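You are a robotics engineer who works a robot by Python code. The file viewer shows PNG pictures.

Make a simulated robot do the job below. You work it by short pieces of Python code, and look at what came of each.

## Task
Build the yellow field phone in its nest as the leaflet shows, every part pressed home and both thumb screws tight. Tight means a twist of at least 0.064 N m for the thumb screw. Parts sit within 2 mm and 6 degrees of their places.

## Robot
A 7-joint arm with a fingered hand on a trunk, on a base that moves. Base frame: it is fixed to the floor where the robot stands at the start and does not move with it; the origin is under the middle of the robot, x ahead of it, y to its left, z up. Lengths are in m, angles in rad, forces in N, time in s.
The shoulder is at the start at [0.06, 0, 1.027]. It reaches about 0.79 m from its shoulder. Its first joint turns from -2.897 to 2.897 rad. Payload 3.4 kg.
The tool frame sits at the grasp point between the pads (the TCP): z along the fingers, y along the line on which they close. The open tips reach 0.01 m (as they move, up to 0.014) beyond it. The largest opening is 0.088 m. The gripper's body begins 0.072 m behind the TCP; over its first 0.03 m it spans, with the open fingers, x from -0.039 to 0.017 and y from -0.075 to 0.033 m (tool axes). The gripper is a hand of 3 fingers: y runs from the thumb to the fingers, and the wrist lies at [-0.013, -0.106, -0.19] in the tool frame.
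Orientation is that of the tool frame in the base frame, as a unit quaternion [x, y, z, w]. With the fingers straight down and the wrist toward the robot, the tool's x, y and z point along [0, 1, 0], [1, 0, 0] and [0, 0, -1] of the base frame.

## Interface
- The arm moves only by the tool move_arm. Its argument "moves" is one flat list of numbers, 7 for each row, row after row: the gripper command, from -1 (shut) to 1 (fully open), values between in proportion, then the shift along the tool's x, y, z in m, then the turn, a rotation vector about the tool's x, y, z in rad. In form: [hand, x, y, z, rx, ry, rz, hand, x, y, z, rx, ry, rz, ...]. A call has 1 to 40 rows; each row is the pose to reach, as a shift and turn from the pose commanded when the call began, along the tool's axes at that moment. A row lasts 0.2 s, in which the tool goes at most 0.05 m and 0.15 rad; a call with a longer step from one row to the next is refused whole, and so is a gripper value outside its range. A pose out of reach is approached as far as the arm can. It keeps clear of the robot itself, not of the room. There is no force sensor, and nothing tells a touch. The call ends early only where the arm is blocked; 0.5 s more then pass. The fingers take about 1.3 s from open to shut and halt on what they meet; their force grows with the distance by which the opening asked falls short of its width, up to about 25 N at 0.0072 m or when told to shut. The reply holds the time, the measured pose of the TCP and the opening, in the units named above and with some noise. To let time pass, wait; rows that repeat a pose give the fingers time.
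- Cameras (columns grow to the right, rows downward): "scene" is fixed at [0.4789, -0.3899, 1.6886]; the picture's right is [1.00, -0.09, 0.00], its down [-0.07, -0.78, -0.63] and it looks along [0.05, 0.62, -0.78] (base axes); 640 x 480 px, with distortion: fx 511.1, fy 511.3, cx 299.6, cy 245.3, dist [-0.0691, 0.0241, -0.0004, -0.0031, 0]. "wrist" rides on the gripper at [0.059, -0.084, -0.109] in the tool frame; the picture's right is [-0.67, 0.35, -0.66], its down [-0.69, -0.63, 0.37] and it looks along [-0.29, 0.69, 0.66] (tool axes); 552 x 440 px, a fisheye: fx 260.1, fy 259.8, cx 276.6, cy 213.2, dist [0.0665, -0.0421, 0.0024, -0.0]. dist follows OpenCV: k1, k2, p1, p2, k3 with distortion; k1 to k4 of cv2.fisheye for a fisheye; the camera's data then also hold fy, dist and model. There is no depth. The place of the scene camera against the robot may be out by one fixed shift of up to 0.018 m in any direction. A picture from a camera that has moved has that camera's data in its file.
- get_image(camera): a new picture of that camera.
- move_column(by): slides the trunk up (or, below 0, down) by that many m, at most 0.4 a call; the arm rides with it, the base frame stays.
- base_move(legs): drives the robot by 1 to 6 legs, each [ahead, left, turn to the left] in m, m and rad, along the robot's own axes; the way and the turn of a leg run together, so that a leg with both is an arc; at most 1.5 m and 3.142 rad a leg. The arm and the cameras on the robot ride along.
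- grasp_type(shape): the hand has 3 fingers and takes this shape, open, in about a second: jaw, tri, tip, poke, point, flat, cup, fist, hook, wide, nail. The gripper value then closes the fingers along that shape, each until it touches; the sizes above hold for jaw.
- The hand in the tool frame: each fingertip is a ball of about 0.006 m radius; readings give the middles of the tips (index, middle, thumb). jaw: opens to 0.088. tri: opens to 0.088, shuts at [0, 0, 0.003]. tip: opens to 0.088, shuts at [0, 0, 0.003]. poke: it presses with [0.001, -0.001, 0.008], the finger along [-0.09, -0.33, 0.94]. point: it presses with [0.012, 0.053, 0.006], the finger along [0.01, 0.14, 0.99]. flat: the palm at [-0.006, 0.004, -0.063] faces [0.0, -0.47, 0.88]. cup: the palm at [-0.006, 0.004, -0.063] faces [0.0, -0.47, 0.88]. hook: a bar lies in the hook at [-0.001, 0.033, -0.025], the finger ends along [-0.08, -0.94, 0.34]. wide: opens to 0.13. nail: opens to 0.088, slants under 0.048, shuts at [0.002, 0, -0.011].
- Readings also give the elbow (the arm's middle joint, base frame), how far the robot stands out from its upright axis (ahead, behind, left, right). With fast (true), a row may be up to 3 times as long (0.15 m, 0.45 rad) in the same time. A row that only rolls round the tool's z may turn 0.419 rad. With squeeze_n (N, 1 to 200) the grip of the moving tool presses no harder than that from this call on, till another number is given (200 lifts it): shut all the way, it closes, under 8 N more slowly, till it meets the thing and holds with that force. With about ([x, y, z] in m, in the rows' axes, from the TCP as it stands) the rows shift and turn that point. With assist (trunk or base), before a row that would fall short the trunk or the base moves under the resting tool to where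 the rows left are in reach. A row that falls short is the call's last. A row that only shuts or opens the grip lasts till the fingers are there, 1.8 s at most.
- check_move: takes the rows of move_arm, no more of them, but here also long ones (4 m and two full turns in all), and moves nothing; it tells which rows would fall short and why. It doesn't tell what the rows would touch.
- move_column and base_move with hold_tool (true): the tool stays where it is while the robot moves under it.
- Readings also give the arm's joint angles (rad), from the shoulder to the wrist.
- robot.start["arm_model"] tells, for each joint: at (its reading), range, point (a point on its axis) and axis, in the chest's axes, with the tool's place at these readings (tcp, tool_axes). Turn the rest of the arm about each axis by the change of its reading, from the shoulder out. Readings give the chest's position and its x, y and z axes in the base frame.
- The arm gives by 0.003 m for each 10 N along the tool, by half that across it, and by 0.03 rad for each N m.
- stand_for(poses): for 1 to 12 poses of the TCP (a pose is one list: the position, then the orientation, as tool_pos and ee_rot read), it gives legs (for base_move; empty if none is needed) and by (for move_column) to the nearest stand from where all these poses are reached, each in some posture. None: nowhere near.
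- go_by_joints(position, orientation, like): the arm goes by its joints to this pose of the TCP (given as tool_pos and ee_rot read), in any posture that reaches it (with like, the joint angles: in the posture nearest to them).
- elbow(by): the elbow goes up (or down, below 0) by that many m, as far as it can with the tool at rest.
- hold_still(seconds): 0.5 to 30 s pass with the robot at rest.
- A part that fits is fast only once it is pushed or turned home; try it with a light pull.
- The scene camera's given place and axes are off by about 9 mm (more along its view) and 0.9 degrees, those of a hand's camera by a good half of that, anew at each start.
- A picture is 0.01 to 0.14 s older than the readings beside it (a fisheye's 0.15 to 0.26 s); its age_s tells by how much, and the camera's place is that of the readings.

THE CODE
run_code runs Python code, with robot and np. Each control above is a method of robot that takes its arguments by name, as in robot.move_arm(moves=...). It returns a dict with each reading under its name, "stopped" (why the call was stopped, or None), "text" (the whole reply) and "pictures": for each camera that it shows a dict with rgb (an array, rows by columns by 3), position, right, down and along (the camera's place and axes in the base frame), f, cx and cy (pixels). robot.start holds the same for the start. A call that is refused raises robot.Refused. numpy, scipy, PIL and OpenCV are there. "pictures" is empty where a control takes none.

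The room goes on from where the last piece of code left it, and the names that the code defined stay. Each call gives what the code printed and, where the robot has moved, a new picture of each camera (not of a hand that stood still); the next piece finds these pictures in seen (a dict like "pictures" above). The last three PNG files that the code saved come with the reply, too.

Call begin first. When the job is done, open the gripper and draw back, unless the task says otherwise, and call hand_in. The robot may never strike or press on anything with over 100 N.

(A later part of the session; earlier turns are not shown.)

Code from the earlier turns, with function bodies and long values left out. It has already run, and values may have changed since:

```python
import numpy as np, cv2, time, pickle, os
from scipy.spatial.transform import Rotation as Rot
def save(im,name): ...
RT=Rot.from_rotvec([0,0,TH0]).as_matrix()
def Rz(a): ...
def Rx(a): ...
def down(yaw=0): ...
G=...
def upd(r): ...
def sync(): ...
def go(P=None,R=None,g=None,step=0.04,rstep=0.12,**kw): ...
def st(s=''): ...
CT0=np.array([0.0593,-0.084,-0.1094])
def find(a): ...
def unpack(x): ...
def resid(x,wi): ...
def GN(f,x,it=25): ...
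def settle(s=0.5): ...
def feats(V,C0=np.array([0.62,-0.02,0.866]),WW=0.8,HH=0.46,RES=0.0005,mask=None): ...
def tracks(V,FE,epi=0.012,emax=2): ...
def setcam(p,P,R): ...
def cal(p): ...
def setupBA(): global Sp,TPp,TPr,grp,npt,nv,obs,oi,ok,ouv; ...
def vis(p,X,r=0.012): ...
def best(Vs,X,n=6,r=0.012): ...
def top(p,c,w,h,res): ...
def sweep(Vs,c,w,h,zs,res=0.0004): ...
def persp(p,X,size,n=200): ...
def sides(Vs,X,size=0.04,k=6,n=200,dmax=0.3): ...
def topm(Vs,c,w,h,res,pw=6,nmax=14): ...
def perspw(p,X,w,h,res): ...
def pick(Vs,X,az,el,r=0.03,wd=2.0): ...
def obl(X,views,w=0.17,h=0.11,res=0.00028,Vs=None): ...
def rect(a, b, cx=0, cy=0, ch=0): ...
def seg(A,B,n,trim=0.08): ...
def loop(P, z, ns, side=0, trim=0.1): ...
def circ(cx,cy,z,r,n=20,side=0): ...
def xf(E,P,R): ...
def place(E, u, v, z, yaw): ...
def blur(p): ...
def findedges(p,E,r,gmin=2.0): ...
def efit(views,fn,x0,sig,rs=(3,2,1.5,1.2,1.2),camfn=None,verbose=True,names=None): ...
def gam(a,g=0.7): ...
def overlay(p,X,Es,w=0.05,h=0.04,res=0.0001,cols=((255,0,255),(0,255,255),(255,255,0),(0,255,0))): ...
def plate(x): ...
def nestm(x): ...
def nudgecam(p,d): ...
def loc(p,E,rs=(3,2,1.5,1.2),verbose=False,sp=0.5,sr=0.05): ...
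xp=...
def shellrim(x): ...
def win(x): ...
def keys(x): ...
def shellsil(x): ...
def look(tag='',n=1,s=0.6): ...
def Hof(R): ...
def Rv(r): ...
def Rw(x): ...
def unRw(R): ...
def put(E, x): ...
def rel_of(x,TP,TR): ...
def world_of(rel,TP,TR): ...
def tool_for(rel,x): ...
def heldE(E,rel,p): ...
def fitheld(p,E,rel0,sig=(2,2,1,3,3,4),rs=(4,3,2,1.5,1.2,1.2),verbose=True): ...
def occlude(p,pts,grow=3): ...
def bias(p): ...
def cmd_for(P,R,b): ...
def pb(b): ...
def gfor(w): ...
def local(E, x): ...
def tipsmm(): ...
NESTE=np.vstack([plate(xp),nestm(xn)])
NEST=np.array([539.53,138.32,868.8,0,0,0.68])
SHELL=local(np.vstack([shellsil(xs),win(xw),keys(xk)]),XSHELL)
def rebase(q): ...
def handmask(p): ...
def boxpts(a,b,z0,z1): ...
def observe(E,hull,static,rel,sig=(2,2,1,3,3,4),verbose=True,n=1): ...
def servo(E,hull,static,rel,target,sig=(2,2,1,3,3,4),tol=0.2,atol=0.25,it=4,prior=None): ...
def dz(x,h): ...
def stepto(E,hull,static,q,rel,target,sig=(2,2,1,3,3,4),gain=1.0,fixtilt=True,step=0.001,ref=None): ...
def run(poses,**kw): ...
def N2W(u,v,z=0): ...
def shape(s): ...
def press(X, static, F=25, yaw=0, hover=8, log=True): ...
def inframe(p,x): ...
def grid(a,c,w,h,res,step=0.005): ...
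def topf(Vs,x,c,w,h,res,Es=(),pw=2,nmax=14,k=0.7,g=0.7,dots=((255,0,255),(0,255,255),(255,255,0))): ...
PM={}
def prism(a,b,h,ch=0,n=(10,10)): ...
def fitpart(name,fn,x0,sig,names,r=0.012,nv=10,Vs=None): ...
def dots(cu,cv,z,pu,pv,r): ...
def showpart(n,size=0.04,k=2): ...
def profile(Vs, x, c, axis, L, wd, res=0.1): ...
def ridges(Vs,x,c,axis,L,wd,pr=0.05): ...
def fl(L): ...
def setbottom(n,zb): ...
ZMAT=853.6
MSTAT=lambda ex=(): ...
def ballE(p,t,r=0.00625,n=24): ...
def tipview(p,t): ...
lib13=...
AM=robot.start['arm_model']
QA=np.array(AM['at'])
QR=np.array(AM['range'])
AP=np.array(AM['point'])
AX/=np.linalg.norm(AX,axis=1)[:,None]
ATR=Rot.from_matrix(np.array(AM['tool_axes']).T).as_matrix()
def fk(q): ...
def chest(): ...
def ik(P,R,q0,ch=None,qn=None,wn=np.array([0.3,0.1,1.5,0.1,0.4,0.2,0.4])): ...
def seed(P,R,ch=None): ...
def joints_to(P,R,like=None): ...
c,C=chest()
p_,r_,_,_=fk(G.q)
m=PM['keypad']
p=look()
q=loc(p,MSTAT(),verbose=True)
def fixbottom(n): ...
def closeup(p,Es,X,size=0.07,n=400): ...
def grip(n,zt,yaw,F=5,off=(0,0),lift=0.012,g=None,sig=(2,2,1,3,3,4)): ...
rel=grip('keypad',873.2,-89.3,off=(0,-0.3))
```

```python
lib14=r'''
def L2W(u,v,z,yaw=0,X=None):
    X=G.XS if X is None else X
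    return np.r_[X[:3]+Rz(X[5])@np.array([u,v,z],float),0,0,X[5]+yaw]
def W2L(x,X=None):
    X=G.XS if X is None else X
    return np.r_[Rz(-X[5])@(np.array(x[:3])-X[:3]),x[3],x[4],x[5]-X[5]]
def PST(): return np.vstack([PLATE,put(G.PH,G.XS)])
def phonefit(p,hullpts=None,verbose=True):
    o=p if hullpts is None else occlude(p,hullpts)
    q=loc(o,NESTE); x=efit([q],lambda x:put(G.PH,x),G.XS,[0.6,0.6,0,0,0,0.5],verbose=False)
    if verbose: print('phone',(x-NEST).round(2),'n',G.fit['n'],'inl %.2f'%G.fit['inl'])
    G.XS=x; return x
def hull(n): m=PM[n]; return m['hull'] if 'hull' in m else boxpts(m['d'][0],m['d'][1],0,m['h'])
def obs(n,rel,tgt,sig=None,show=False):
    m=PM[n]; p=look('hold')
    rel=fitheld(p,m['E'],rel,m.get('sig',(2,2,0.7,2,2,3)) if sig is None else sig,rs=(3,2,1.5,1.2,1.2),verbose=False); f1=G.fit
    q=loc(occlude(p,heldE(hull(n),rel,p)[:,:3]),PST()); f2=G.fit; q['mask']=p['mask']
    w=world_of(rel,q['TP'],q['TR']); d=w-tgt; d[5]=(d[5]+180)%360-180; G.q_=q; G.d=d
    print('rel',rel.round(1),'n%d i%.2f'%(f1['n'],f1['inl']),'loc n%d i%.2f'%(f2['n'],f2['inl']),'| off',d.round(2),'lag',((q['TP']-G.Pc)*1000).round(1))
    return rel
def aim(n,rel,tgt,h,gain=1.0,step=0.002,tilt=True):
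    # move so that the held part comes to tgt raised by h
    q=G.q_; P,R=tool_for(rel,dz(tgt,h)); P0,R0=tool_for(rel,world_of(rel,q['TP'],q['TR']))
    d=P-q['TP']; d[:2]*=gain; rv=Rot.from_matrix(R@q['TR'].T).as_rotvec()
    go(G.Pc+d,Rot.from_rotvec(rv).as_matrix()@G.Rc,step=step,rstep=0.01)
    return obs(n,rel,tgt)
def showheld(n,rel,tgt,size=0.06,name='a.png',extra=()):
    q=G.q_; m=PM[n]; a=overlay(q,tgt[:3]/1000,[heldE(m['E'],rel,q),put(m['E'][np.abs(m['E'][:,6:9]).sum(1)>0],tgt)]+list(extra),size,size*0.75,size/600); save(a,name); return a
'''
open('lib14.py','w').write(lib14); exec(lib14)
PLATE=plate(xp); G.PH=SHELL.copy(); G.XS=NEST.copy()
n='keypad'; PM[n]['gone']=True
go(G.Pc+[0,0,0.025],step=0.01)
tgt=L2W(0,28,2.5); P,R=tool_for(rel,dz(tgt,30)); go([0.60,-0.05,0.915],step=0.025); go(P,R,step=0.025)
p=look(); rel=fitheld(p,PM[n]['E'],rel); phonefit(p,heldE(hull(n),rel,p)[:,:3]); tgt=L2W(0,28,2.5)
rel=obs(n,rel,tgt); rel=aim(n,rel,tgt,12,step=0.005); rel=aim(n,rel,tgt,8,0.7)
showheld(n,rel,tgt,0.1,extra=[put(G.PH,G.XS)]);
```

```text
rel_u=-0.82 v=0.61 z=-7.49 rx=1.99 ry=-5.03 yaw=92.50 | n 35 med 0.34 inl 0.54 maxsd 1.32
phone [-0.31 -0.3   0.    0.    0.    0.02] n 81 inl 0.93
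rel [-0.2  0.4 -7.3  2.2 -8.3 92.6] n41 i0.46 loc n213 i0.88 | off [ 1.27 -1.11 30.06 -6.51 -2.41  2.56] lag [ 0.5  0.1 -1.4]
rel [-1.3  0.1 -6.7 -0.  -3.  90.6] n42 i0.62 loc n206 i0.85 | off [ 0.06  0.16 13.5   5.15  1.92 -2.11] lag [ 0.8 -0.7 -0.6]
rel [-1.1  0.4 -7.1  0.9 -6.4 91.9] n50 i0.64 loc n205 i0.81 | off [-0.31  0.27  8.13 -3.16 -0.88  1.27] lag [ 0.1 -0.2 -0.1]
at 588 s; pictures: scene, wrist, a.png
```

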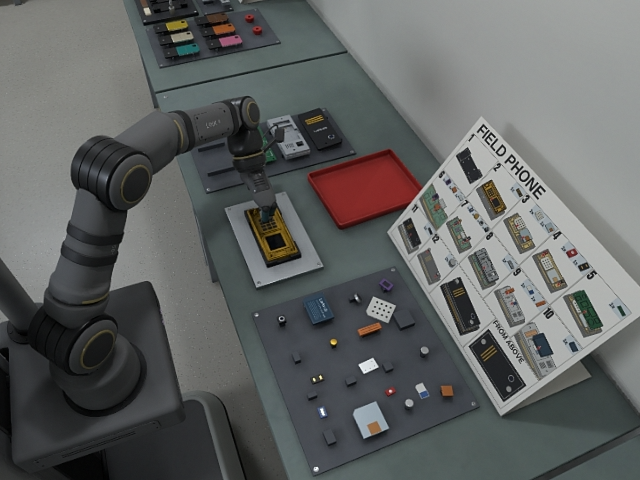

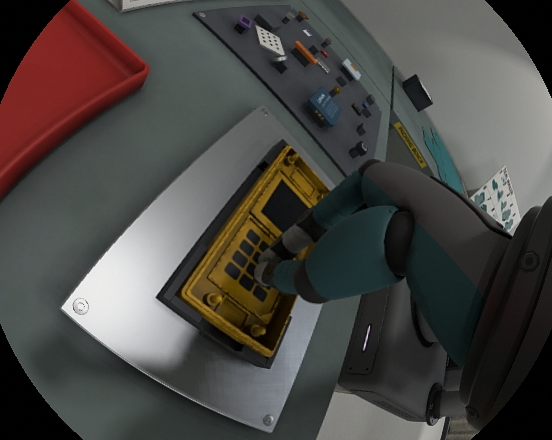

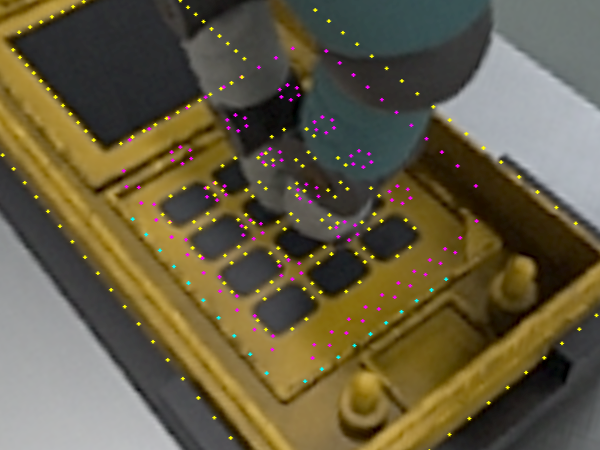

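```python
MISHAPS=['keypad slipped from the pinch, fell about 5 cm onto the parts mat']
go(G.Pc+[0,0,0.05],step=0.02,g=-0.5)
go([0.60,0.0,0.93],down(-60))
def survey(X,views,ztcp,static=None,tag='sv'):
    # views: (yaw, du, dv): the camera stands at X+(du,dv)
    out=[]
    for yaw,du,dv in views:
        R=down(yaw); P=np.array([X[0]+du,X[1]+dv,0])/1000-R@CT0; P[2]=ztcp/1000
        go(P,R); p=look(tag); out.append(loc(p,static) if static is not None else p)
    return out
SV1=survey((675,-90),[(-60,-10,60),(-30,-60,30),(-30,-10,0),(0,-70,-10),(20,-50,-40)],905,MSTAT(('keypad',)))
c=[0.665,-0.11,0.8577]; save(grid(gam(topm(SV1,c,0.2,0.14,0.0002)),c,0.2,0.14,0.0002),'a.png')
```

```text
at 602 s; pictures: scene, wrist, a.png
```

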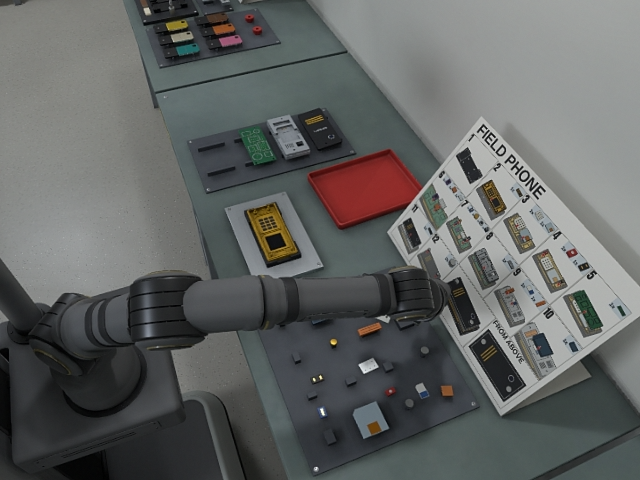

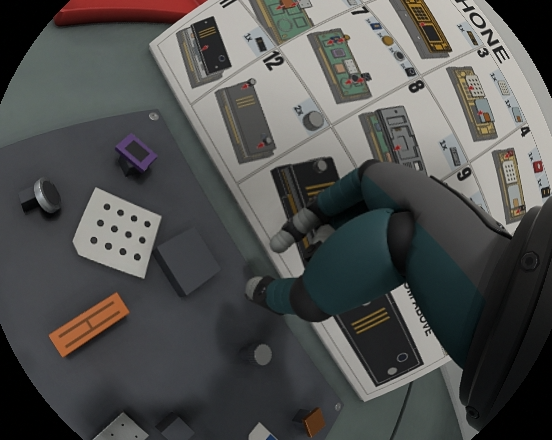

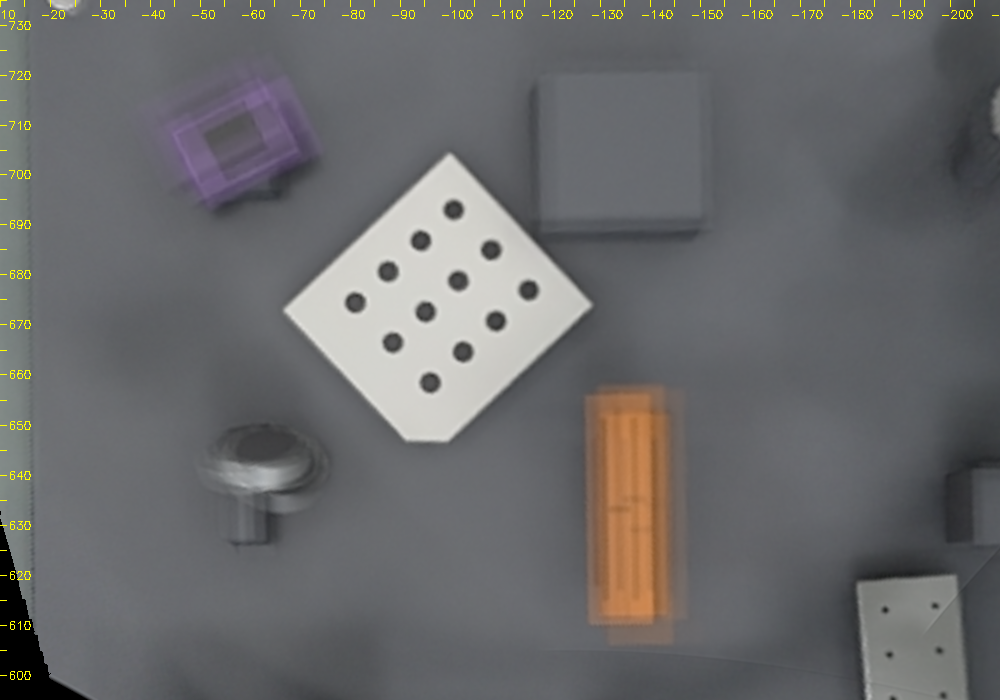

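```python
m=PM['keypad']; m['x']=efit(SV1,lambda x:put(m['E'],x),[673.5,-97.5,853.6,0,0,43],[3,3,2,2,2,5],names='u v z rx ry yaw'); m['gone']=False
go([0.60,-0.15,0.92],down(-20)); shape('nail')
n='ear'; m=PM[n]; X=m['x']
go([X[0]/1000,X[1]/1000,0.89],down(-89.2),g=gfor(0.023)); st()
go([X[0]/1000,X[1]/1000,0.864],step=0.01)
p=look(); q=loc(p,MSTAT()); rebase(q); print(tipsmm())
for z in (857,855,854,853,852,851,850):
    go([X[0]/1000,X[1]/1000,z/1000],down(-89.2),step=0.002); p=look(); q=loc(p,MSTAT()); print(z,(q['TP']*1000).round(2),tipsmm()[::2])
    if q['TP'][2]*1000-z>1.2: break
save(closeup(q,[put(m['E'],X)],X[:3]/1000+[0,0,0.004],0.05,700),'a.png')
```

```text
u=673.44 v=-97.65 z=853.87 rx=0.32 ry=0.04 yaw=43.33 | n 620 med 0.29 inl 0.66 maxsd 0.20
 P [ 0.5127 -0.184   0.8903] err mm [-0.2 -0.5  0.3] deg [ 0.18 -0.37  0.05] gap 0.0233 q [ 0.4   0.11  0.27  2.08 -0.81  1.01  1.9 ]
[[1.7, 18.0, -11.3], [-6.7, -3.2, -39.8], [1.9, -18.0, -12.1]]
857 [ 512.59 -183.4   856.84] [[1.7, 18.0, -11.3], [1.9, -18.0, -12.1]]
855 [ 513.3  -183.24  854.73] [[1.7, 18.0, -11.3], [1.9, -18.0, -12.1]]
854 [ 512.89 -183.12  853.45] [[1.7, 18.0, -11.3], [1.9, -18.0, -12.1]]
853 [ 512.63 -182.61  852.32] [[1.7, 18.0, -11.3], [1.9, -18.0, -12.1]]
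852 [ 513.   -183.53  851.23] [[1.7, 18.0, -11.3], [1.9, -18.0, -12.1]]
851 [ 512.69 -183.31  851.06] [[1.7, 18.0, -11.3], [1.9, -18.0, -12.1]]
850 [ 513.13 -183.43  850.31] [[2.2, 16.9, -11.0], [1.9, -18.0, -12.1]]
at 618 s; pictures: scene, wrist, a.png
```

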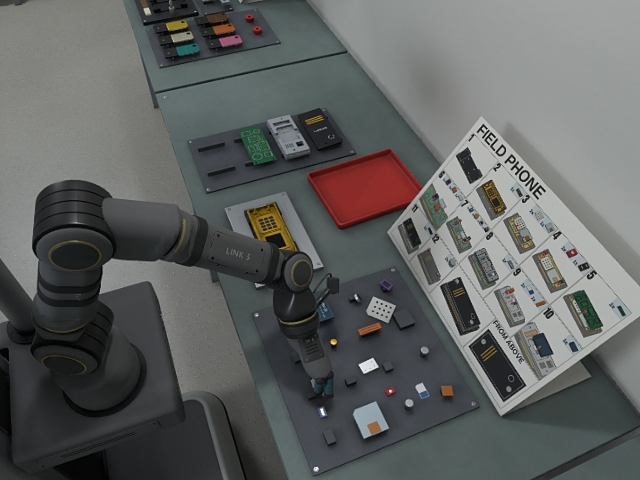

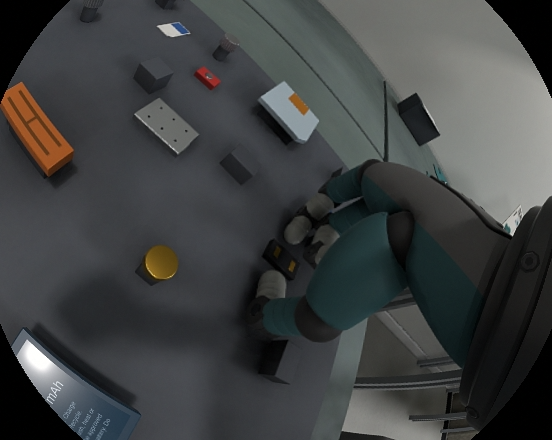

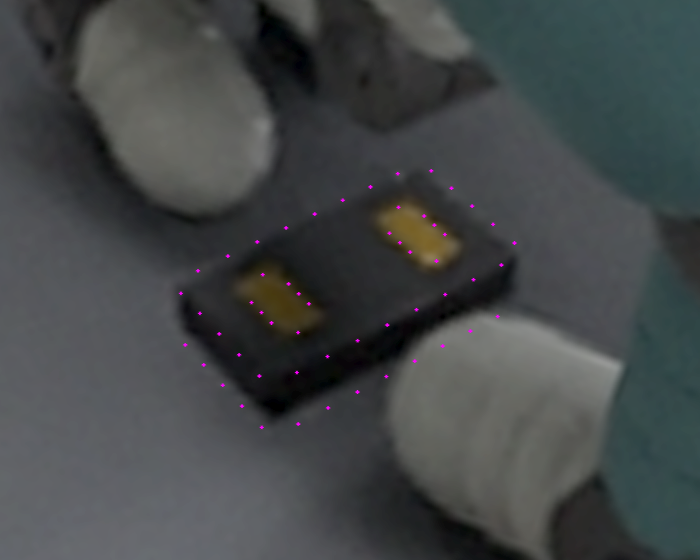

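```python
for z in (849,848,847):
    go([X[0]/1000,X[1]/1000+0.0003,z/1000],down(-89.2),step=0.002); p=look(); q=loc(p,MSTAT()); print(z,(q['TP']*1000).round(2),tipsmm()[::2])
    if q['TP'][2]*1000-z>0.9: break
rel0=rel_of(X,q['TP'],q['TR']); print(rel0.round(2)); T=[]
def snap(n,rel,sig=(2,2,1.5,4,4,5),size=0.04,N=300):
    p=look(s=0.5); rel=fitheld(p,PM[n]['E'],rel,sig,verbose=False); print(G.last['time_s'],G.gap,tipsmm()[::2],'rel',rel.round(1),'n%d i%.2f'%(G.fit['n'],G.fit['inl']))
    T.append(closeup(p,[heldE(PM[n]['E'],rel,p)],p['TP']+p['TR']@[0,0,-0.005 if p['shape']=='nail' else 0.004],size,N)); G.p_=p; return rel
go(g=-1,squeeze_n=5); rel=snap(n,rel0)
go(G.Pc+[0,0,0.007],step=0.004); rel=snap(n,rel)
settle(2); rel=snap(n,rel); settle(4); rel=snap(n,rel)
save(np.hstack(T),'a.png')
```

```text
849 [ 513.09 -183.31  850.66] [[2.0, 16.6, -9.4], [1.9, -18.0, -12.1]]
[ 0.21 -0.14  2.94  0.02  0.39 90.29]
621.4 0.0073 [[3.2, 8.8, -11.6], [1.7, -12.0, -12.3]] rel [-0.  -0.5  1.6 -1.   4.6 82.7] n24 i0.67
623.0 0.0062 [[3.1, 6.4, -10.0], [1.7, -12.0, -12.3]] rel [-0.5 -1.2  0.1 -5.6  8.6 86.4] n20 i0.90
625.5 0.0065 [[2.4, 7.7, -11.2], [2.2, -13.3, -10.9]] rel [-1.1 -0.8 -0.1 -5.8  7.8 81.5] n28 i0.71
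630.0 0.0058 [[3.4, 6.4, -9.5], [2.9, -13.6, -10.0]] rel [-0.5 -1.1 -0.2 -6.3  6.1 83.6] n24 i0.71
at 630 s; pictures: scene, wrist, a.png
```

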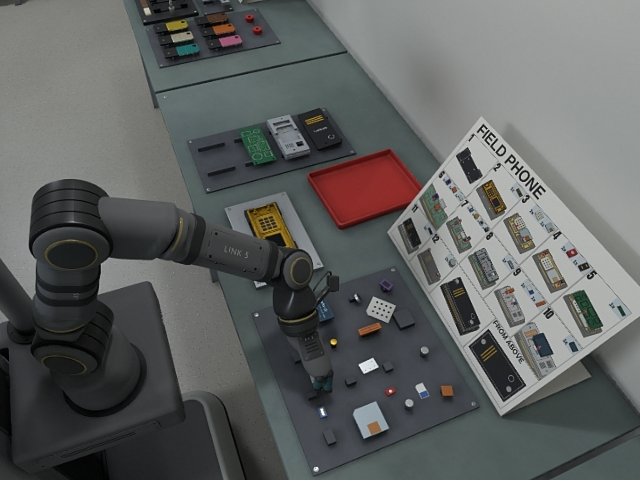

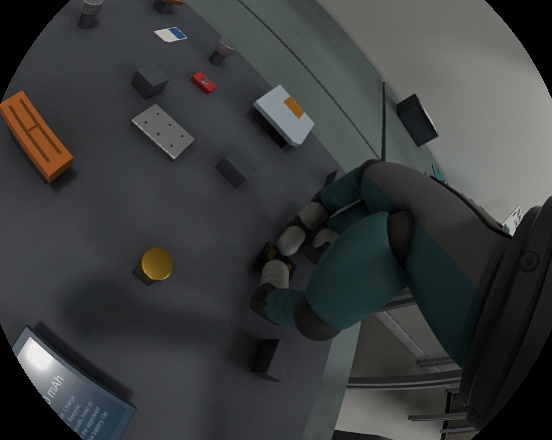

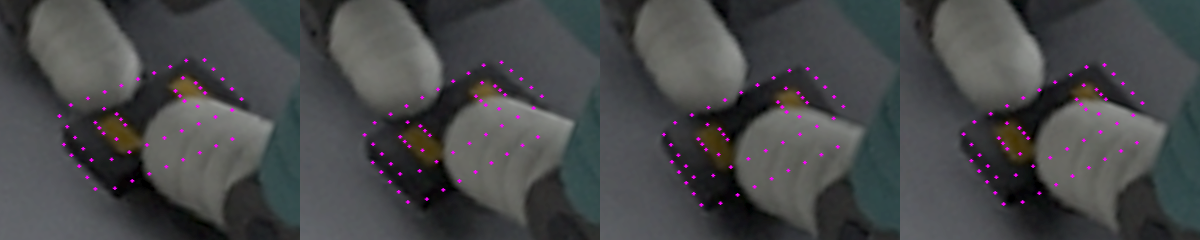

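```python
T=[]
go(G.Pc+[0,0,0.008],step=0.004); rel=snap(n,rel,N=400); settle(5); rel=snap(n,rel,N=400)
p=look(n=4); q=loc(p,MSTAT(('ear',))); print(world_of(rel,q['TP'],q['TR']).round(1))
T.append(gam(closeup(p,[],p['TP']+p['TR']@[0,0,-0.005],0.04,400),0.7))
save(np.hstack(T),'a.png')
```

```text
631.3 0.0054 [[3.4, 6.4, -9.5], [2.2, -13.5, -11.2]] rel [-1.1 -1.3 -0.8 -9.1  7.4 88.1] n25 i0.84
636.8 0.0054 [[3.4, 6.4, -9.5], [2.2, -13.5, -11.2]] rel [-0.9 -1.4 -1.1 -9.1  7.4 88.3] n25 i0.80
[ 511.1 -181.4  863.     7.1    9.2   -1.2]
at 637 s; pictures: scene, wrist, a.png
```

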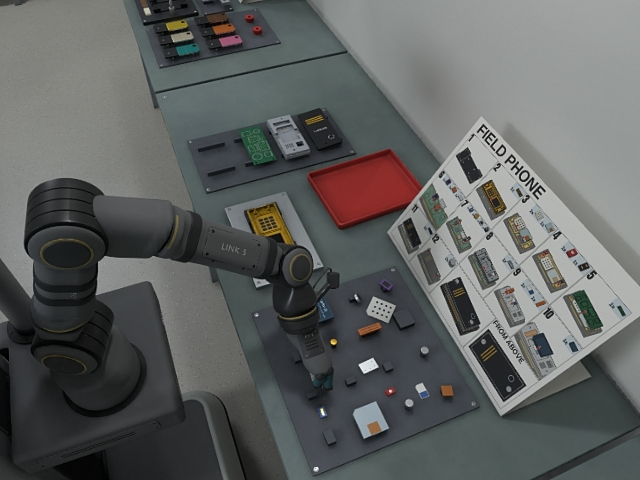

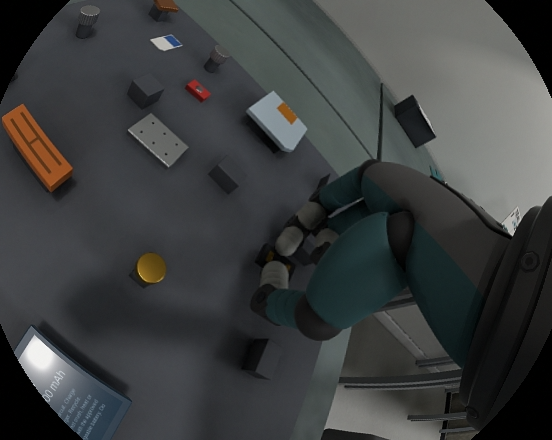

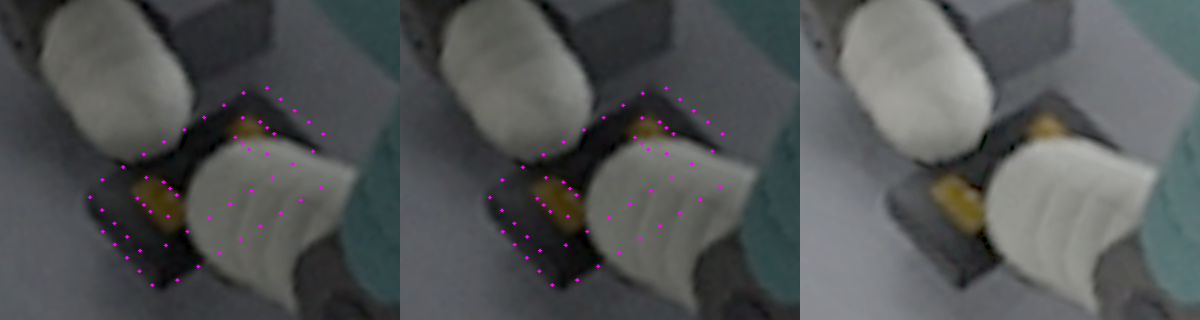

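```python
T=[]; rebase(q)
for z in (856,854,853,852):
    go([X[0]/1000,X[1]/1000,z/1000],down(-89.2),step=0.003); rel=snap(n,rel); q=loc(G.p_,MSTAT(('ear',))); print('   ',(q['TP']*1000).round(1),world_of(rel,q['TP'],q['TR']).round(1))
go(g=gfor(0.018)); p=look(); q=loc(p,MSTAT(('ear',))); x=efit([q],lambda x:put(m['E'],x),X,[2,2,0,0,0,8],names='u v z rx ry yaw'); print(G.gap,tipsmm()[::2])
go(G.Pc+[0,0,0.02],step=0.006); p=look(); q=loc(p,MSTAT(('ear',))); x=efit([q],lambda x:put(m['E'],x),x,[2,2,0,0,0,8],names='u v z rx ry yaw'); m['x']=x
save(np.hstack(T),'a.png')
```

```text
638.9 0.0056 [[3.4, 6.4, -9.5], [3.4, -13.4, -11.6]] rel [-0.3 -1.6 -1.7 -8.8  6.8 88.4] n25 i0.88
    [ 512.7 -184.   856.3] [ 511.1 -183.7  854.7    6.8    8.9   -0.7]
639.9 0.0057 [[3.4, 6.4, -9.5], [3.4, -13.4, -11.6]] rel [ 0.1 -1.7 -2.1 -8.6  6.4 88.6] n24 i0.88
    [ 513.3 -184.1  854.1] [ 511.6 -184.2  852.     6.4    8.6   -0.5]
641.0 0.0057 [[3.4, 6.4, -9.5], [3.4, -13.4, -11.6]] rel [ 0.  -1.8 -2.1 -8.6  1.3 90. ] n22 i0.73
    [ 513.  -183.5  853.1] [ 511.2 -183.6  851.     1.3    8.5    0.8]
642.1 0.0057 [[3.4, 6.4, -9.5], [3.0, -11.8, -11.1]] rel [ 0.4 -1.9 -2.6 -5.3  0.5 91. ] n21 i0.76
    [ 513.5 -183.6  852.7] [ 511.7 -184.   850.     0.6    5.2    1.9]
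u=514.29 v=-182.62 z=853.60 rx=0.00 ry=0.00 yaw=-9.56 | n 29 med 0.44 inl 0.48 maxsd 1.03
0.0179 [[2.2, 14.7, -9.6], [1.9, -16.1, -11.9]]
u=514.19 v=-182.43 z=853.60 rx=0.00 ry=0.00 yaw=-7.84 | n 33 med 0.40 inl 0.48 maxsd 1.05
at 646 s; pictures: scene, wrist, a.png
```

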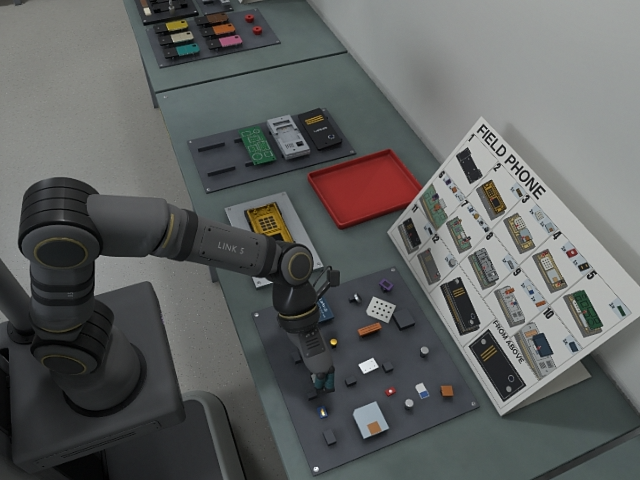

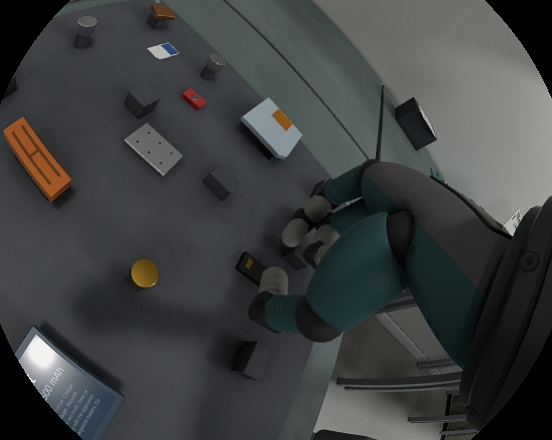

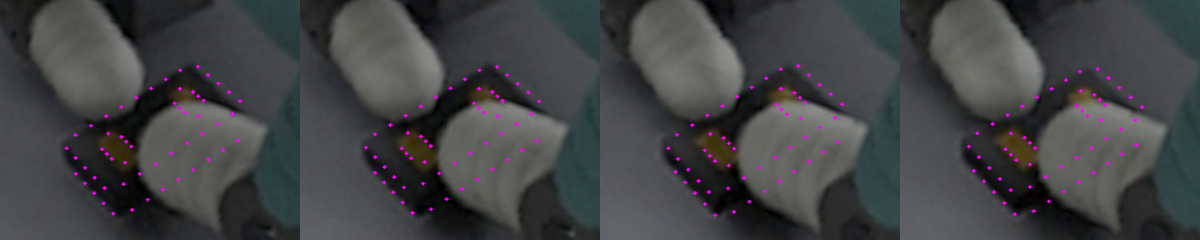

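```python
n='keypad'; m=PM[n]; X=m['x'].copy()
go(G.Pc+[0,0,0.03],step=0.015); shape('tip'); go(g=gfor(0.031))
Rt=lambda yaw: down(yaw)@Rx(-0.0)
go([X[0]/1000,X[1]/1000,0.91],down(-92)); go([X[0]/1000,X[1]/1000,0.876],step=0.01)
p=look(); q=loc(p,MSTAT(('ear',))); rebase(q)
def planar(n,q,x0=None,sig=(3,3,0,0,0,6),rs=(4,3,2,1.5,1.2)):
    m=PM[n]; x=efit(q if isinstance(q,list) else [q],lambda x:put(m['E'],x),m['x'] if x0 is None else x0,sig,rs=rs,names=n+' v z rx ry yaw'); return x
go([X[0]/1000,X[1]/1000,0.8675],down(-92),step=0.002); p=look(); q=loc(p,MSTAT(('ear','keypad'))); print((q['TP']*1000).round(1),tipsmm()[::2]); x=planar(n,q)
go(G.Pc+[-0.001,0.005,0],step=0.001); p=look(); q=loc(p,MSTAT(('ear','keypad'))); print((q['TP']*1000).round(1),tipsmm()[::2]); x=planar(n,q,x+[-0.5,3,0,0,0,0])
save(closeup(q,[put(m['E'],x)],x[:3]/1000,0.1,600),'a.png')
```

```text
[673.6 -98.4 868.5] [[0.1, 21.1, 3.2], [-0.1, -22.1, 2.1]]
keypad=673.49 v=-97.53 z=853.87 rx=0.32 ry=0.04 yaw=43.32 | n 85 med 0.19 inl 0.78 maxsd 0.18
[672.1 -93.4 868.1] [[0.8, 19.6, 2.1], [-0.1, -19.2, 2.0]]
keypad=672.88 v=-95.95 z=853.87 rx=0.32 ry=0.04 yaw=43.55 | n 86 med 0.17 inl 0.79 maxsd 0.19
at 657 s; pictures: scene, wrist, a.png
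```

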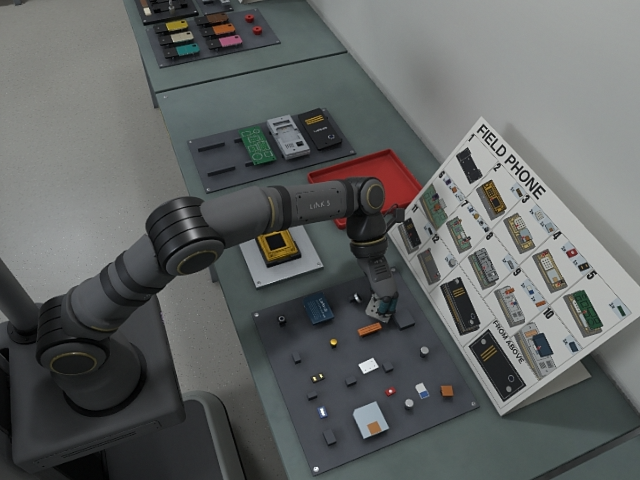

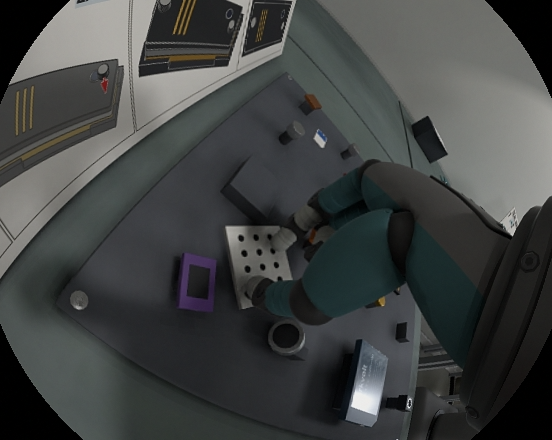

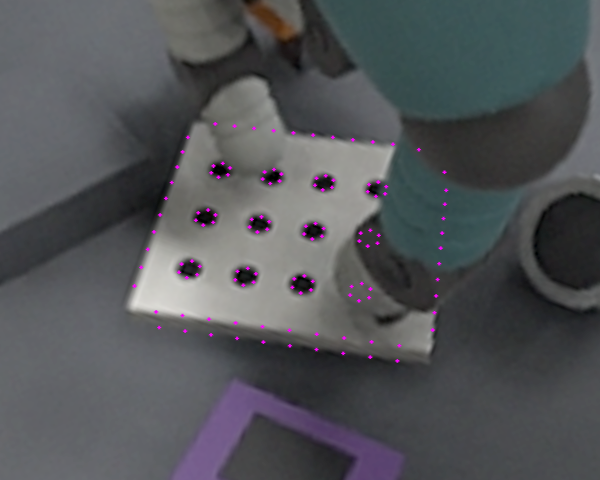

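```python
def stat(): 
    p=look(); q=loc(p,MSTAT(('ear','keypad'))); print((q['TP']*1000).round(1),np.round(unRw(Hof(q['TR'])),1),tipsmm()[::2]); return q
go(G.Pc+[-0.001,0.006,0],step=0.001); q=stat(); x=planar(n,q,x+[-1,5,0,0,0,0])
go(G.Pc,Rz(-12)@G.Rc,rstep=0.03); q=stat()
def search(n,q,x,du=4,dyaw=14,dsteps=2):
    m=PM[n]; bestx=None
    for a in np.arange(-dyaw,dyaw+0.1,max(dyaw/4,1e-3)) if dyaw else [0]:
        for i in np.linspace(-du,du,dsteps+1):
            for j in np.linspace(-du,du,dsteps+1):
                try: y=efit(q if isinstance(q,list) else [q],lambda x:put(m['E'],x),x+[i,j,0,0,0,a],[4,4,0,0,0,10],rs=(3,1.5),verbose=False)
                except Exception: continue
                s=G.fit['n']*G.fit['inl']
                if bestx is None or s>bestx[0]: bestx=(s,y)
    return planar(n,q,bestx[1],rs=(1.5,1.2))
x=search(n,q,x+[0,0,0,0,0,-5],3,8)
save(closeup(q,[put(m['E'],x)],x[:3]/1000,0.1,500),'a.png')
```

```text
[671.6 -87.7 868.4] [  0.1   0.  -92.2] [[0.5, 21.1, 2.7], [-0.5, -22.4, 2.5]]
keypad=672.35 v=-93.08 z=853.87 rx=0.32 ry=0.04 yaw=43.70 | n 91 med 0.21 inl 0.84 maxsd 0.18
[670.6 -86.8 868.6] [  -0.1    0.2 -103.8] [[-0.3, 20.6, 4.0], [-0.5, -22.4, 2.5]]
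keypad=670.14 v=-92.29 z=853.87 rx=0.32 ry=0.04 yaw=44.22 | n 84 med 0.19 inl 0.87 maxsd 0.20
at 663 s; pictures: scene, wrist, a.png
```

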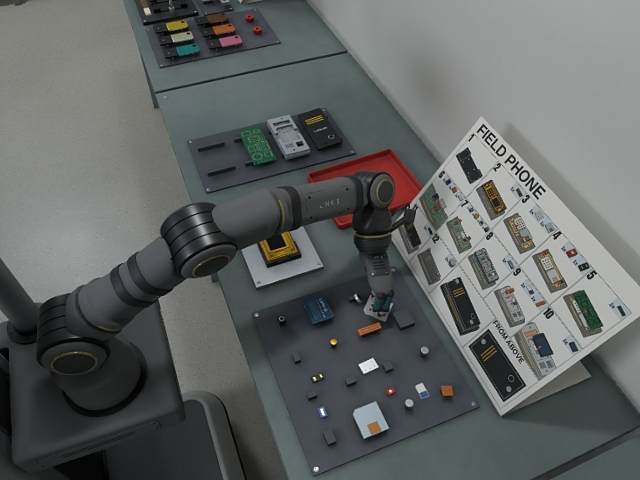

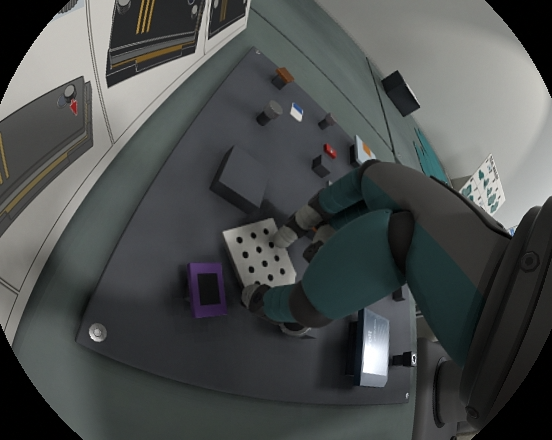

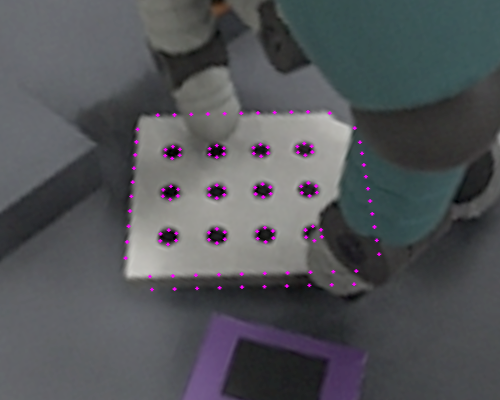

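```python
m['x']=x; X=x.copy()
go(G.Pc+[0,0,0.04],step=0.01); go([0.66,-0.10,0.93],down(-40)); go(None,down(20)); shape('nail'); go(g=0.11)
def over(X,yaw,z,off=(0.8,-0.8)):   # TCP so that the tips' middle (tool x,y offset in mm) is over X
    R=down(yaw); P=np.array([X[0],X[1],0])-R@np.array([off[0],off[1],0]); P[2]=z; return P/1000,R
go(*over(X,20,885)); go(*over(X,20,868),step=0.008); q=stat(); x=planar(n,q); X=x; rebase(q); T=[]
go(*over(X,20,858),step=0.004); q=stat(); T.append(closeup(q,[],x[:3]/1000,0.11,500))
go(*over(X,20,850.5),step=0.002); q=stat(); x=planar(n,q); T.append(closeup(q,[],x[:3]/1000,0.11,500))
save(np.hstack(T),'a.png'); st()
```

```text
[671.4 -93.  868.3] [ 0.3  0.1 19.6] [[-0.2, 29.8, -9.8], [0.0, -31.2, -10.8]]
keypad=670.24 v=-92.65 z=853.87 rx=0.32 ry=0.04 yaw=44.30 | n 116 med 0.14 inl 0.84 maxsd 0.15
[671.1 -93.4 857.4] [-0.2  0.2 20.1] [[-0.2, 29.8, -9.8], [0.0, -31.2, -10.8]]
[669.8 -93.7 852.1] [-0.2  0.2 20.1] [[-0.2, 29.8, -9.8], [0.0, -31.2, -10.8]]
keypad=669.99 v=-93.12 z=853.87 rx=0.32 ry=0.04 yaw=44.10 | n 99 med 0.24 inl 0.71 maxsd 0.17
 P [ 0.6695 -0.0953  0.8519] err mm [-1.8 -2.2  1.4] deg [-0.17  0.16  0.04] gap 0.049 q [ 1.    0.71  0.97  1.7  -0.42  0.47 -0.35]
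at 678 s; pictures: scene, wrist, a.png
```

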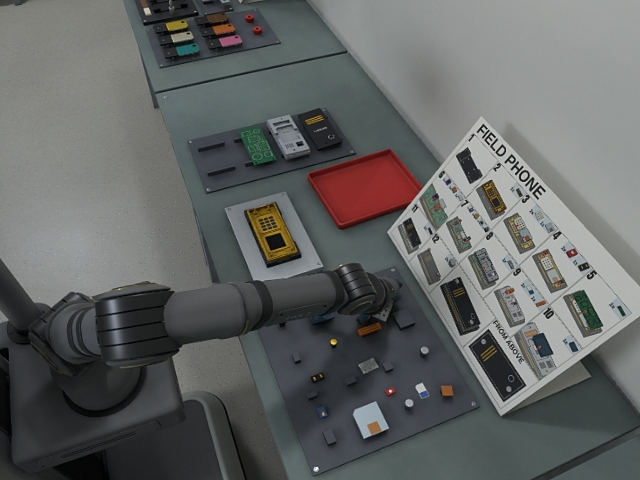

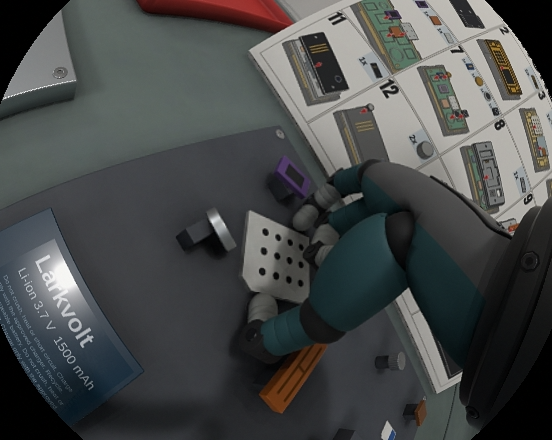

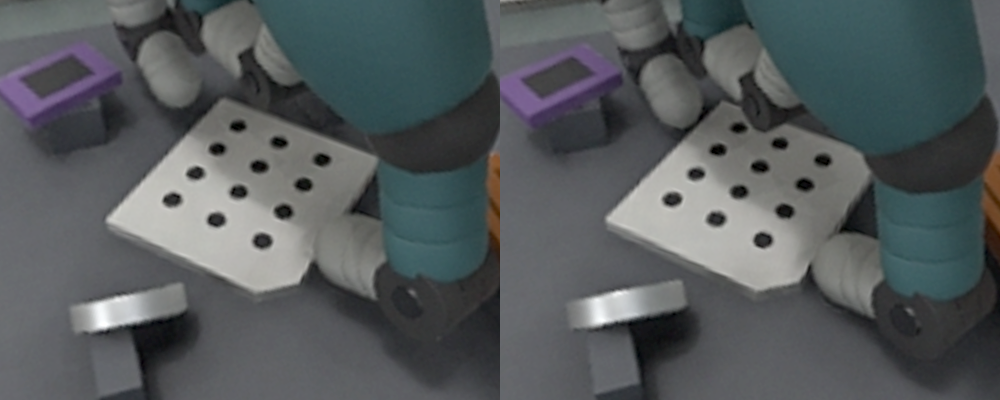

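```python
go(G.Pc+[0,0,0.0013],step=0.002); go(g=-1,squeeze_n=3); q=stat(); print(G.gap); x=search(n,q,x+[0,0,0,0,0,-10],2,14)
save(closeup(q,[put(m['E'],x)],x[:3]/1000,0.11,500),'a.png')
```

```text
[671.5 -93.4 851.7] [-0.2  0.3 20.1] [[1.4, 25.8, -10.4], [-0.1, -26.9, -10.9]]
0.039
keypad=668.30 v=-90.84 z=853.87 rx=0.32 ry=0.04 yaw=34.68 | n 97 med 0.20 inl 0.81 maxsd 0.16
at 680 s; pictures: scene, wrist, a.png
```

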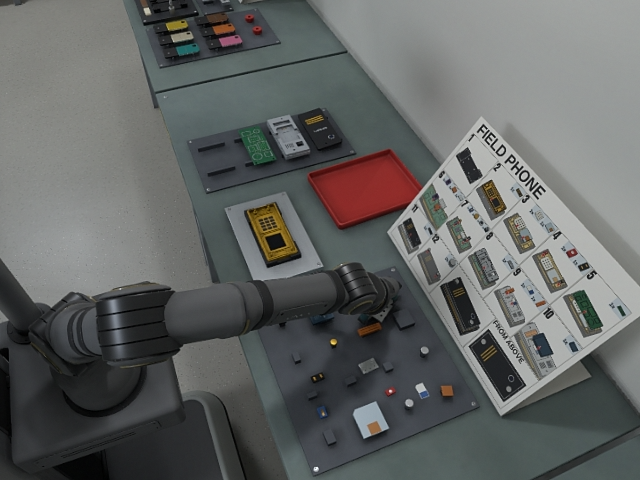

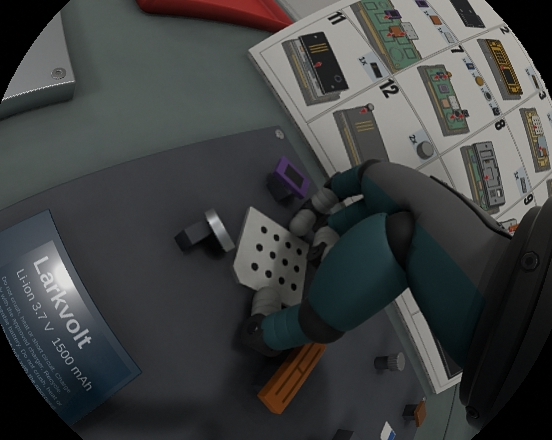

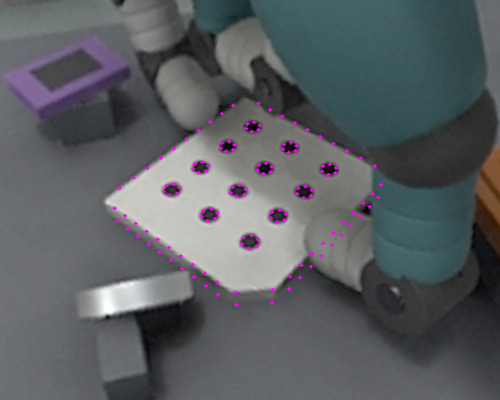

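```python
go(G.Pc+[0.0025,-0.001,0.0003],Rz(-16)@G.Rc,rstep=0.04); q=stat(); x=search(n,q,x+[2.5,-1,0,0,0,-15],2,6)
go(G.Pc,Rz(-17)@G.Rc,rstep=0.04); q=stat(); x=search(n,q,x+[0,0,0,0,0,-16],2,6)
go(g=0.11); q=stat(); x=search(n,q,x,2,4); m['x']=x
go(G.Pc+[0,0,0.035],step=0.008)
save(closeup(q,[put(m['E'],x)],x[:3]/1000,0.11,500),'a.png')
```

```text
[674.  -94.3 851.6] [-0.2  0.1  4.2] [[1.4, 25.8, -10.4], [0.9, -26.0, -11.5]]
keypad=671.95 v=-89.65 z=853.87 rx=0.32 ry=0.04 yaw=14.29 | n 101 med 0.18 inl 0.80 maxsd 0.16
[673.7 -94.9 852.2] [  0.    0.  -12.6] [[0.7, 23.8, -10.8], [0.9, -26.0, -11.5]]
keypad=673.58 v=-88.97 z=853.87 rx=0.32 ry=0.04 yaw=-7.56 | n 102 med 0.22 inl 0.79 maxsd 0.16
[673.5 -94.5 852.1] [  0.1   0.1 -12.6] [[-0.4, 30.5, -11.3], [-0.2, -31.0, -10.4]]
keypad=673.37 v=-88.73 z=853.87 rx=0.32 ry=0.04 yaw=-7.41 | n 107 med 0.20 inl 0.86 maxsd 0.15
at 688 s; pictures: scene, wrist, a.png
```

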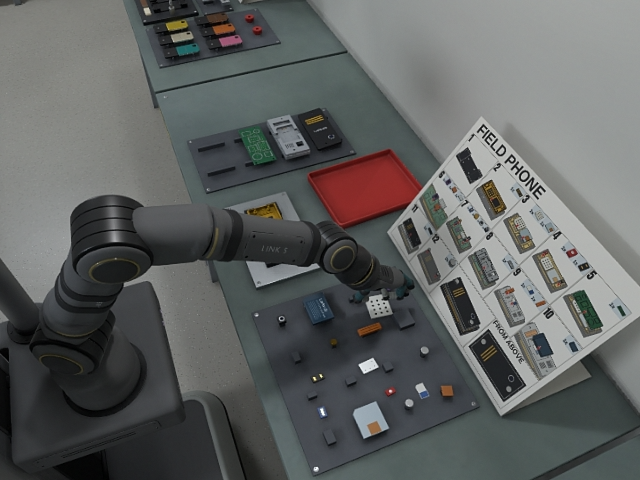

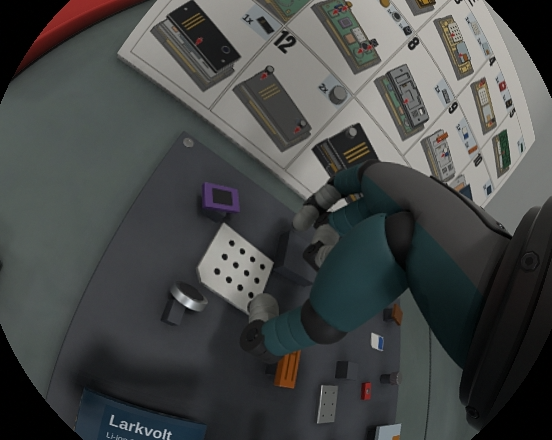

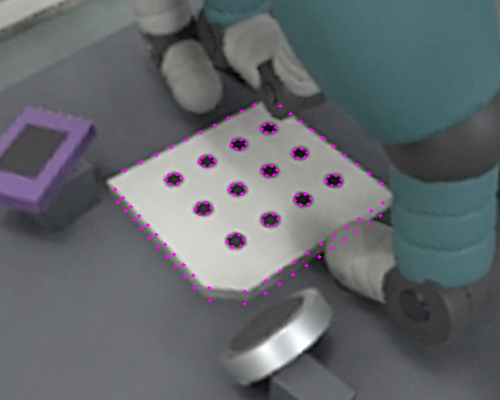

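```python
lib15=r'''
def over(X,yaw,z,off=(0.8,-0.8)):
    R=down(yaw); P=np.array([X[0],X[1],0])-R@np.array([off[0],off[1],0]); P[2]=z; return P/1000,R
def matlook(ex=()):
    p=look(); q=loc(p,MSTAT(ex)); return q
def snap(n,rel,sig=(2,2,1.0,4,4,5),size=None,N=300,rs=(4,3,2,1.5,1.2,1.2)):
    size=PM[n].get('sz',0.04) if size is None else size
    p=look(s=0.5); rel=fitheld(p,PM[n]['E'],rel,sig,verbose=False,rs=rs); print(G.last['time_s'],G.gap,tipsmm()[::2],'rel',rel.round(1),'n%d i%.2f'%(G.fit['n'],G.fit['inl']))
    G.T.append(closeup(p,[heldE(PM[n]['E'],rel,p)],p['TP']+p['TR']@[0,0,-0.005 if p['shape']=='nail' else 0.004],size,N)); G.p_=p; return rel
def nail_down(n,yaw,w,zs,off=(1.2,-0.8),touch=True,up=1.0,refit=True):
    m=PM[n]; X=m['x']; shape('nail'); go(g=gfor(w/1000))
    go(*over(X,yaw,zs+35,off)); go(*over(X,yaw,zs+12,off),step=0.01); q=matlook((n,)); rebase(q)
    if refit: X=m['x']=planar(n,q,sig=(1,1,0,0,0,2),rs=(2,1.5,1.2))
    go(*over(X,yaw,zs+3,off),step=0.004); q=matlook((n,)); rebase(q)
    zn=zs-(2.9 if w<32 else 2.2 if w<44 else 1.6)
    if touch:
        go(*over(X,yaw,zn-0.8,off),step=0.002); q=matlook((n,)); zc=q['TP'][2]*1000; print('touch',round(zc,1),'lag',round(zc-zn+0.8,1))
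        go(*over(X,yaw,min(zc,zn+0.6)+up+0.2,off),step=0.002)
    else: go(*over(X,yaw,zn+up,off),step=0.002)
    q=matlook((n,)); rel0=rel_of(X,q['TP'],q['TR']); print('TCP',(q['TP']*1000).round(1),'rel0',rel0.round(1),tipsmm()[::2])
    G.T=[closeup(q,[put(m['E'],X)],q['TP']+q['TR']@[0,0,-0.005],m.get('sz',0.04),300)]
    return rel0
'''
open('lib15.py','w').write(lib15); exec(lib15)
go([0.66,-0.10,0.92]); go(None,down(-97.4))
rel0=nail_down('keypad',-97.4,49.5,ZMAT,up=0.6)
go(g=-1,squeeze_n=5); rel=snap(n,rel0)
go(G.Pc+[0,0,0.007],step=0.004); rel=snap(n,rel); settle(5); rel=snap(n,rel)
save(np.hstack(G.T),'a.png')
```

```text
keypad=673.58 v=-88.31 z=853.87 rx=0.32 ry=0.04 yaw=-7.72 | n 120 med 0.17 inl 0.78 maxsd 0.15
touch 851.9 lag 0.7
TCP [671.5 -89.3 852.4] rel0 [-1.2  1.9  1.4 -0.2  0.1 89.5] [[-0.8, 28.9, -9.7], [1.4, -30.9, -9.8]]
701.2 0.0404 [[0.5, 26.1, -11.6], [1.1, -27.0, -10.7]] rel [-0.5  2.1  1.2 -0.1  0.4 89.5] n104 i0.88
702.6 0.0404 [[0.9, 26.0, -9.4], [1.1, -27.0, -10.7]] rel [-0.2  1.8  0.7 -2.   0.3 89.5] n103 i0.81
708.1 0.0404 [[0.9, 26.0, -9.4], [1.1, -27.0, -10.7]] rel [-0.1  1.7  0.6 -2.1  0.3 89.5] n101 i0.81
at 708 s; pictures: scene, wrist, a.png
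```

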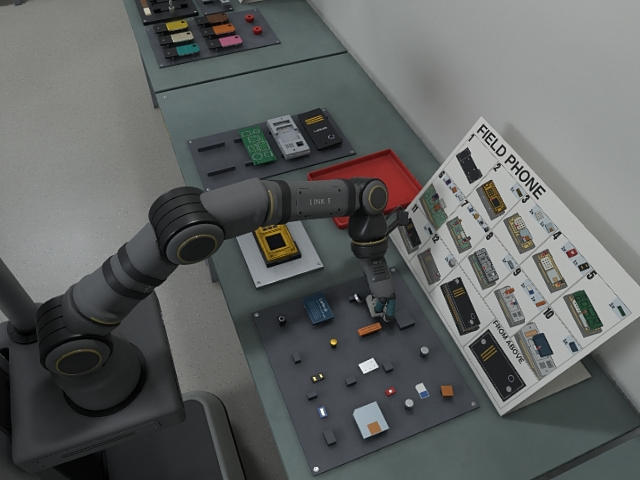

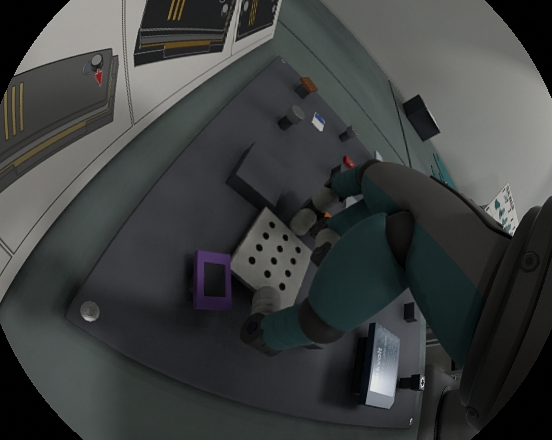

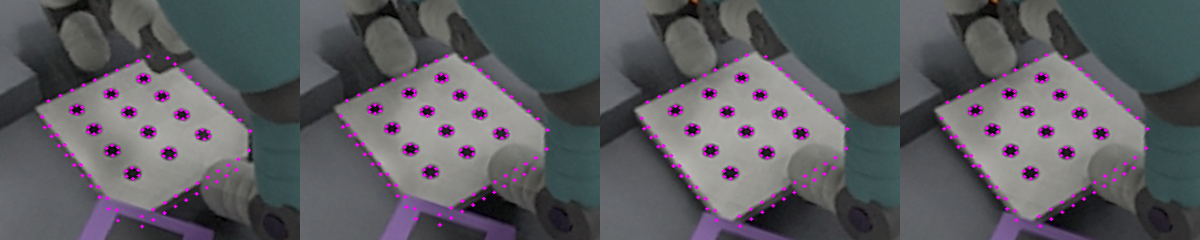

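```python
lib16=r'''
def carry(n,rel,tgt,h,zc=893,via=None):
    g0=G.gap; w=world_of(rel,G.Pc,G.Rc)
    go(G.Pc+[0,0,max(0,(zc-w[2])/1000)],step=0.006)
    P,R=tool_for(rel,np.r_[tgt[:2],max(zc,tgt[2]+h),tgt[3:]]); P0=G.Pc.copy(); R0=G.Rc.copy(); rv=Rot.from_matrix(R@R0.T).as_rotvec()
    N=max(6,int(np.ceil(max(np.linalg.norm(P-P0)/0.014,np.linalg.norm(rv)/0.06)))); s=(1-np.cos(np.pi*np.arange(1,N+1)/N))/2
    run([(P0+(P-P0)*a,Rot.from_rotvec(rv*a).as_matrix()@R0,G.grip) for a in s])
    if abs(G.gap-g0)>0.003: raise RuntimeError('grip changed %s -> %s'%(g0,G.gap))
'''
open('lib16.py','w').write(lib16); exec(lib16)
PM[n]['gone']=True
tgt=L2W(0,28,2.5); carry(n,rel,tgt,20)
p=look(); rel=fitheld(p,PM[n]['E'],rel); phonefit(p,heldE(hull(n),rel,p)[:,:3]); tgt=L2W(0,28,2.5)
rel=obs(n,rel,tgt); assert abs(G.d[:2]).max()<5
rel=aim(n,rel,tgt,11,step=0.004); rel=aim(n,rel,tgt,6,0.7); rel=aim(n,rel,tgt,3.5,0.7)
showheld(n,rel,tgt,0.1,extra=[put(G.PH,G.XS)]);
```

```text
rel_u=0.50 v=1.69 z=-0.08 rx=-4.30 ry=0.32 yaw=89.50 | n 102 med 0.17 inl 0.82 maxsd 0.34
phone [-0.62 -0.4   0.    0.    0.   -0.46] n 89 inl 0.64
rel [ 0.6  1.6 -0.2 -4.4  0.2 89.5] n104 i0.81 loc n204 i0.77 | off [-2.1  -2.51 21.94  0.24  2.67  0.74] lag [-2.1 -1.9  1.1]
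rel [ 0.9  1.4 -0.6 -4.6 -0.1 89.6] n103 i0.84 loc n147 i0.75 | off [-0.17  0.76 10.5  -0.36 -0.27 -0.18] lag [-2.1 -0.8  0.9]
rel [ 0.5  1.7 -0.1 -5.3  0.2 89.1] n104 i0.66 loc n146 i0.75 | off [-0.26  0.92  6.49  0.14  0.72 -0.58] lag [-2.6 -0.5  1. ]
rel [-0.3  2.2  0.8 -4.9  0.8 89.2] n110 i0.74 loc n149 i0.77 | off [ 0.98  1.25  4.3   0.78 -0.26  0.33] lag [-2.  -0.3  0.8]
at 720 s; pictures: scene, wrist, a.png
```

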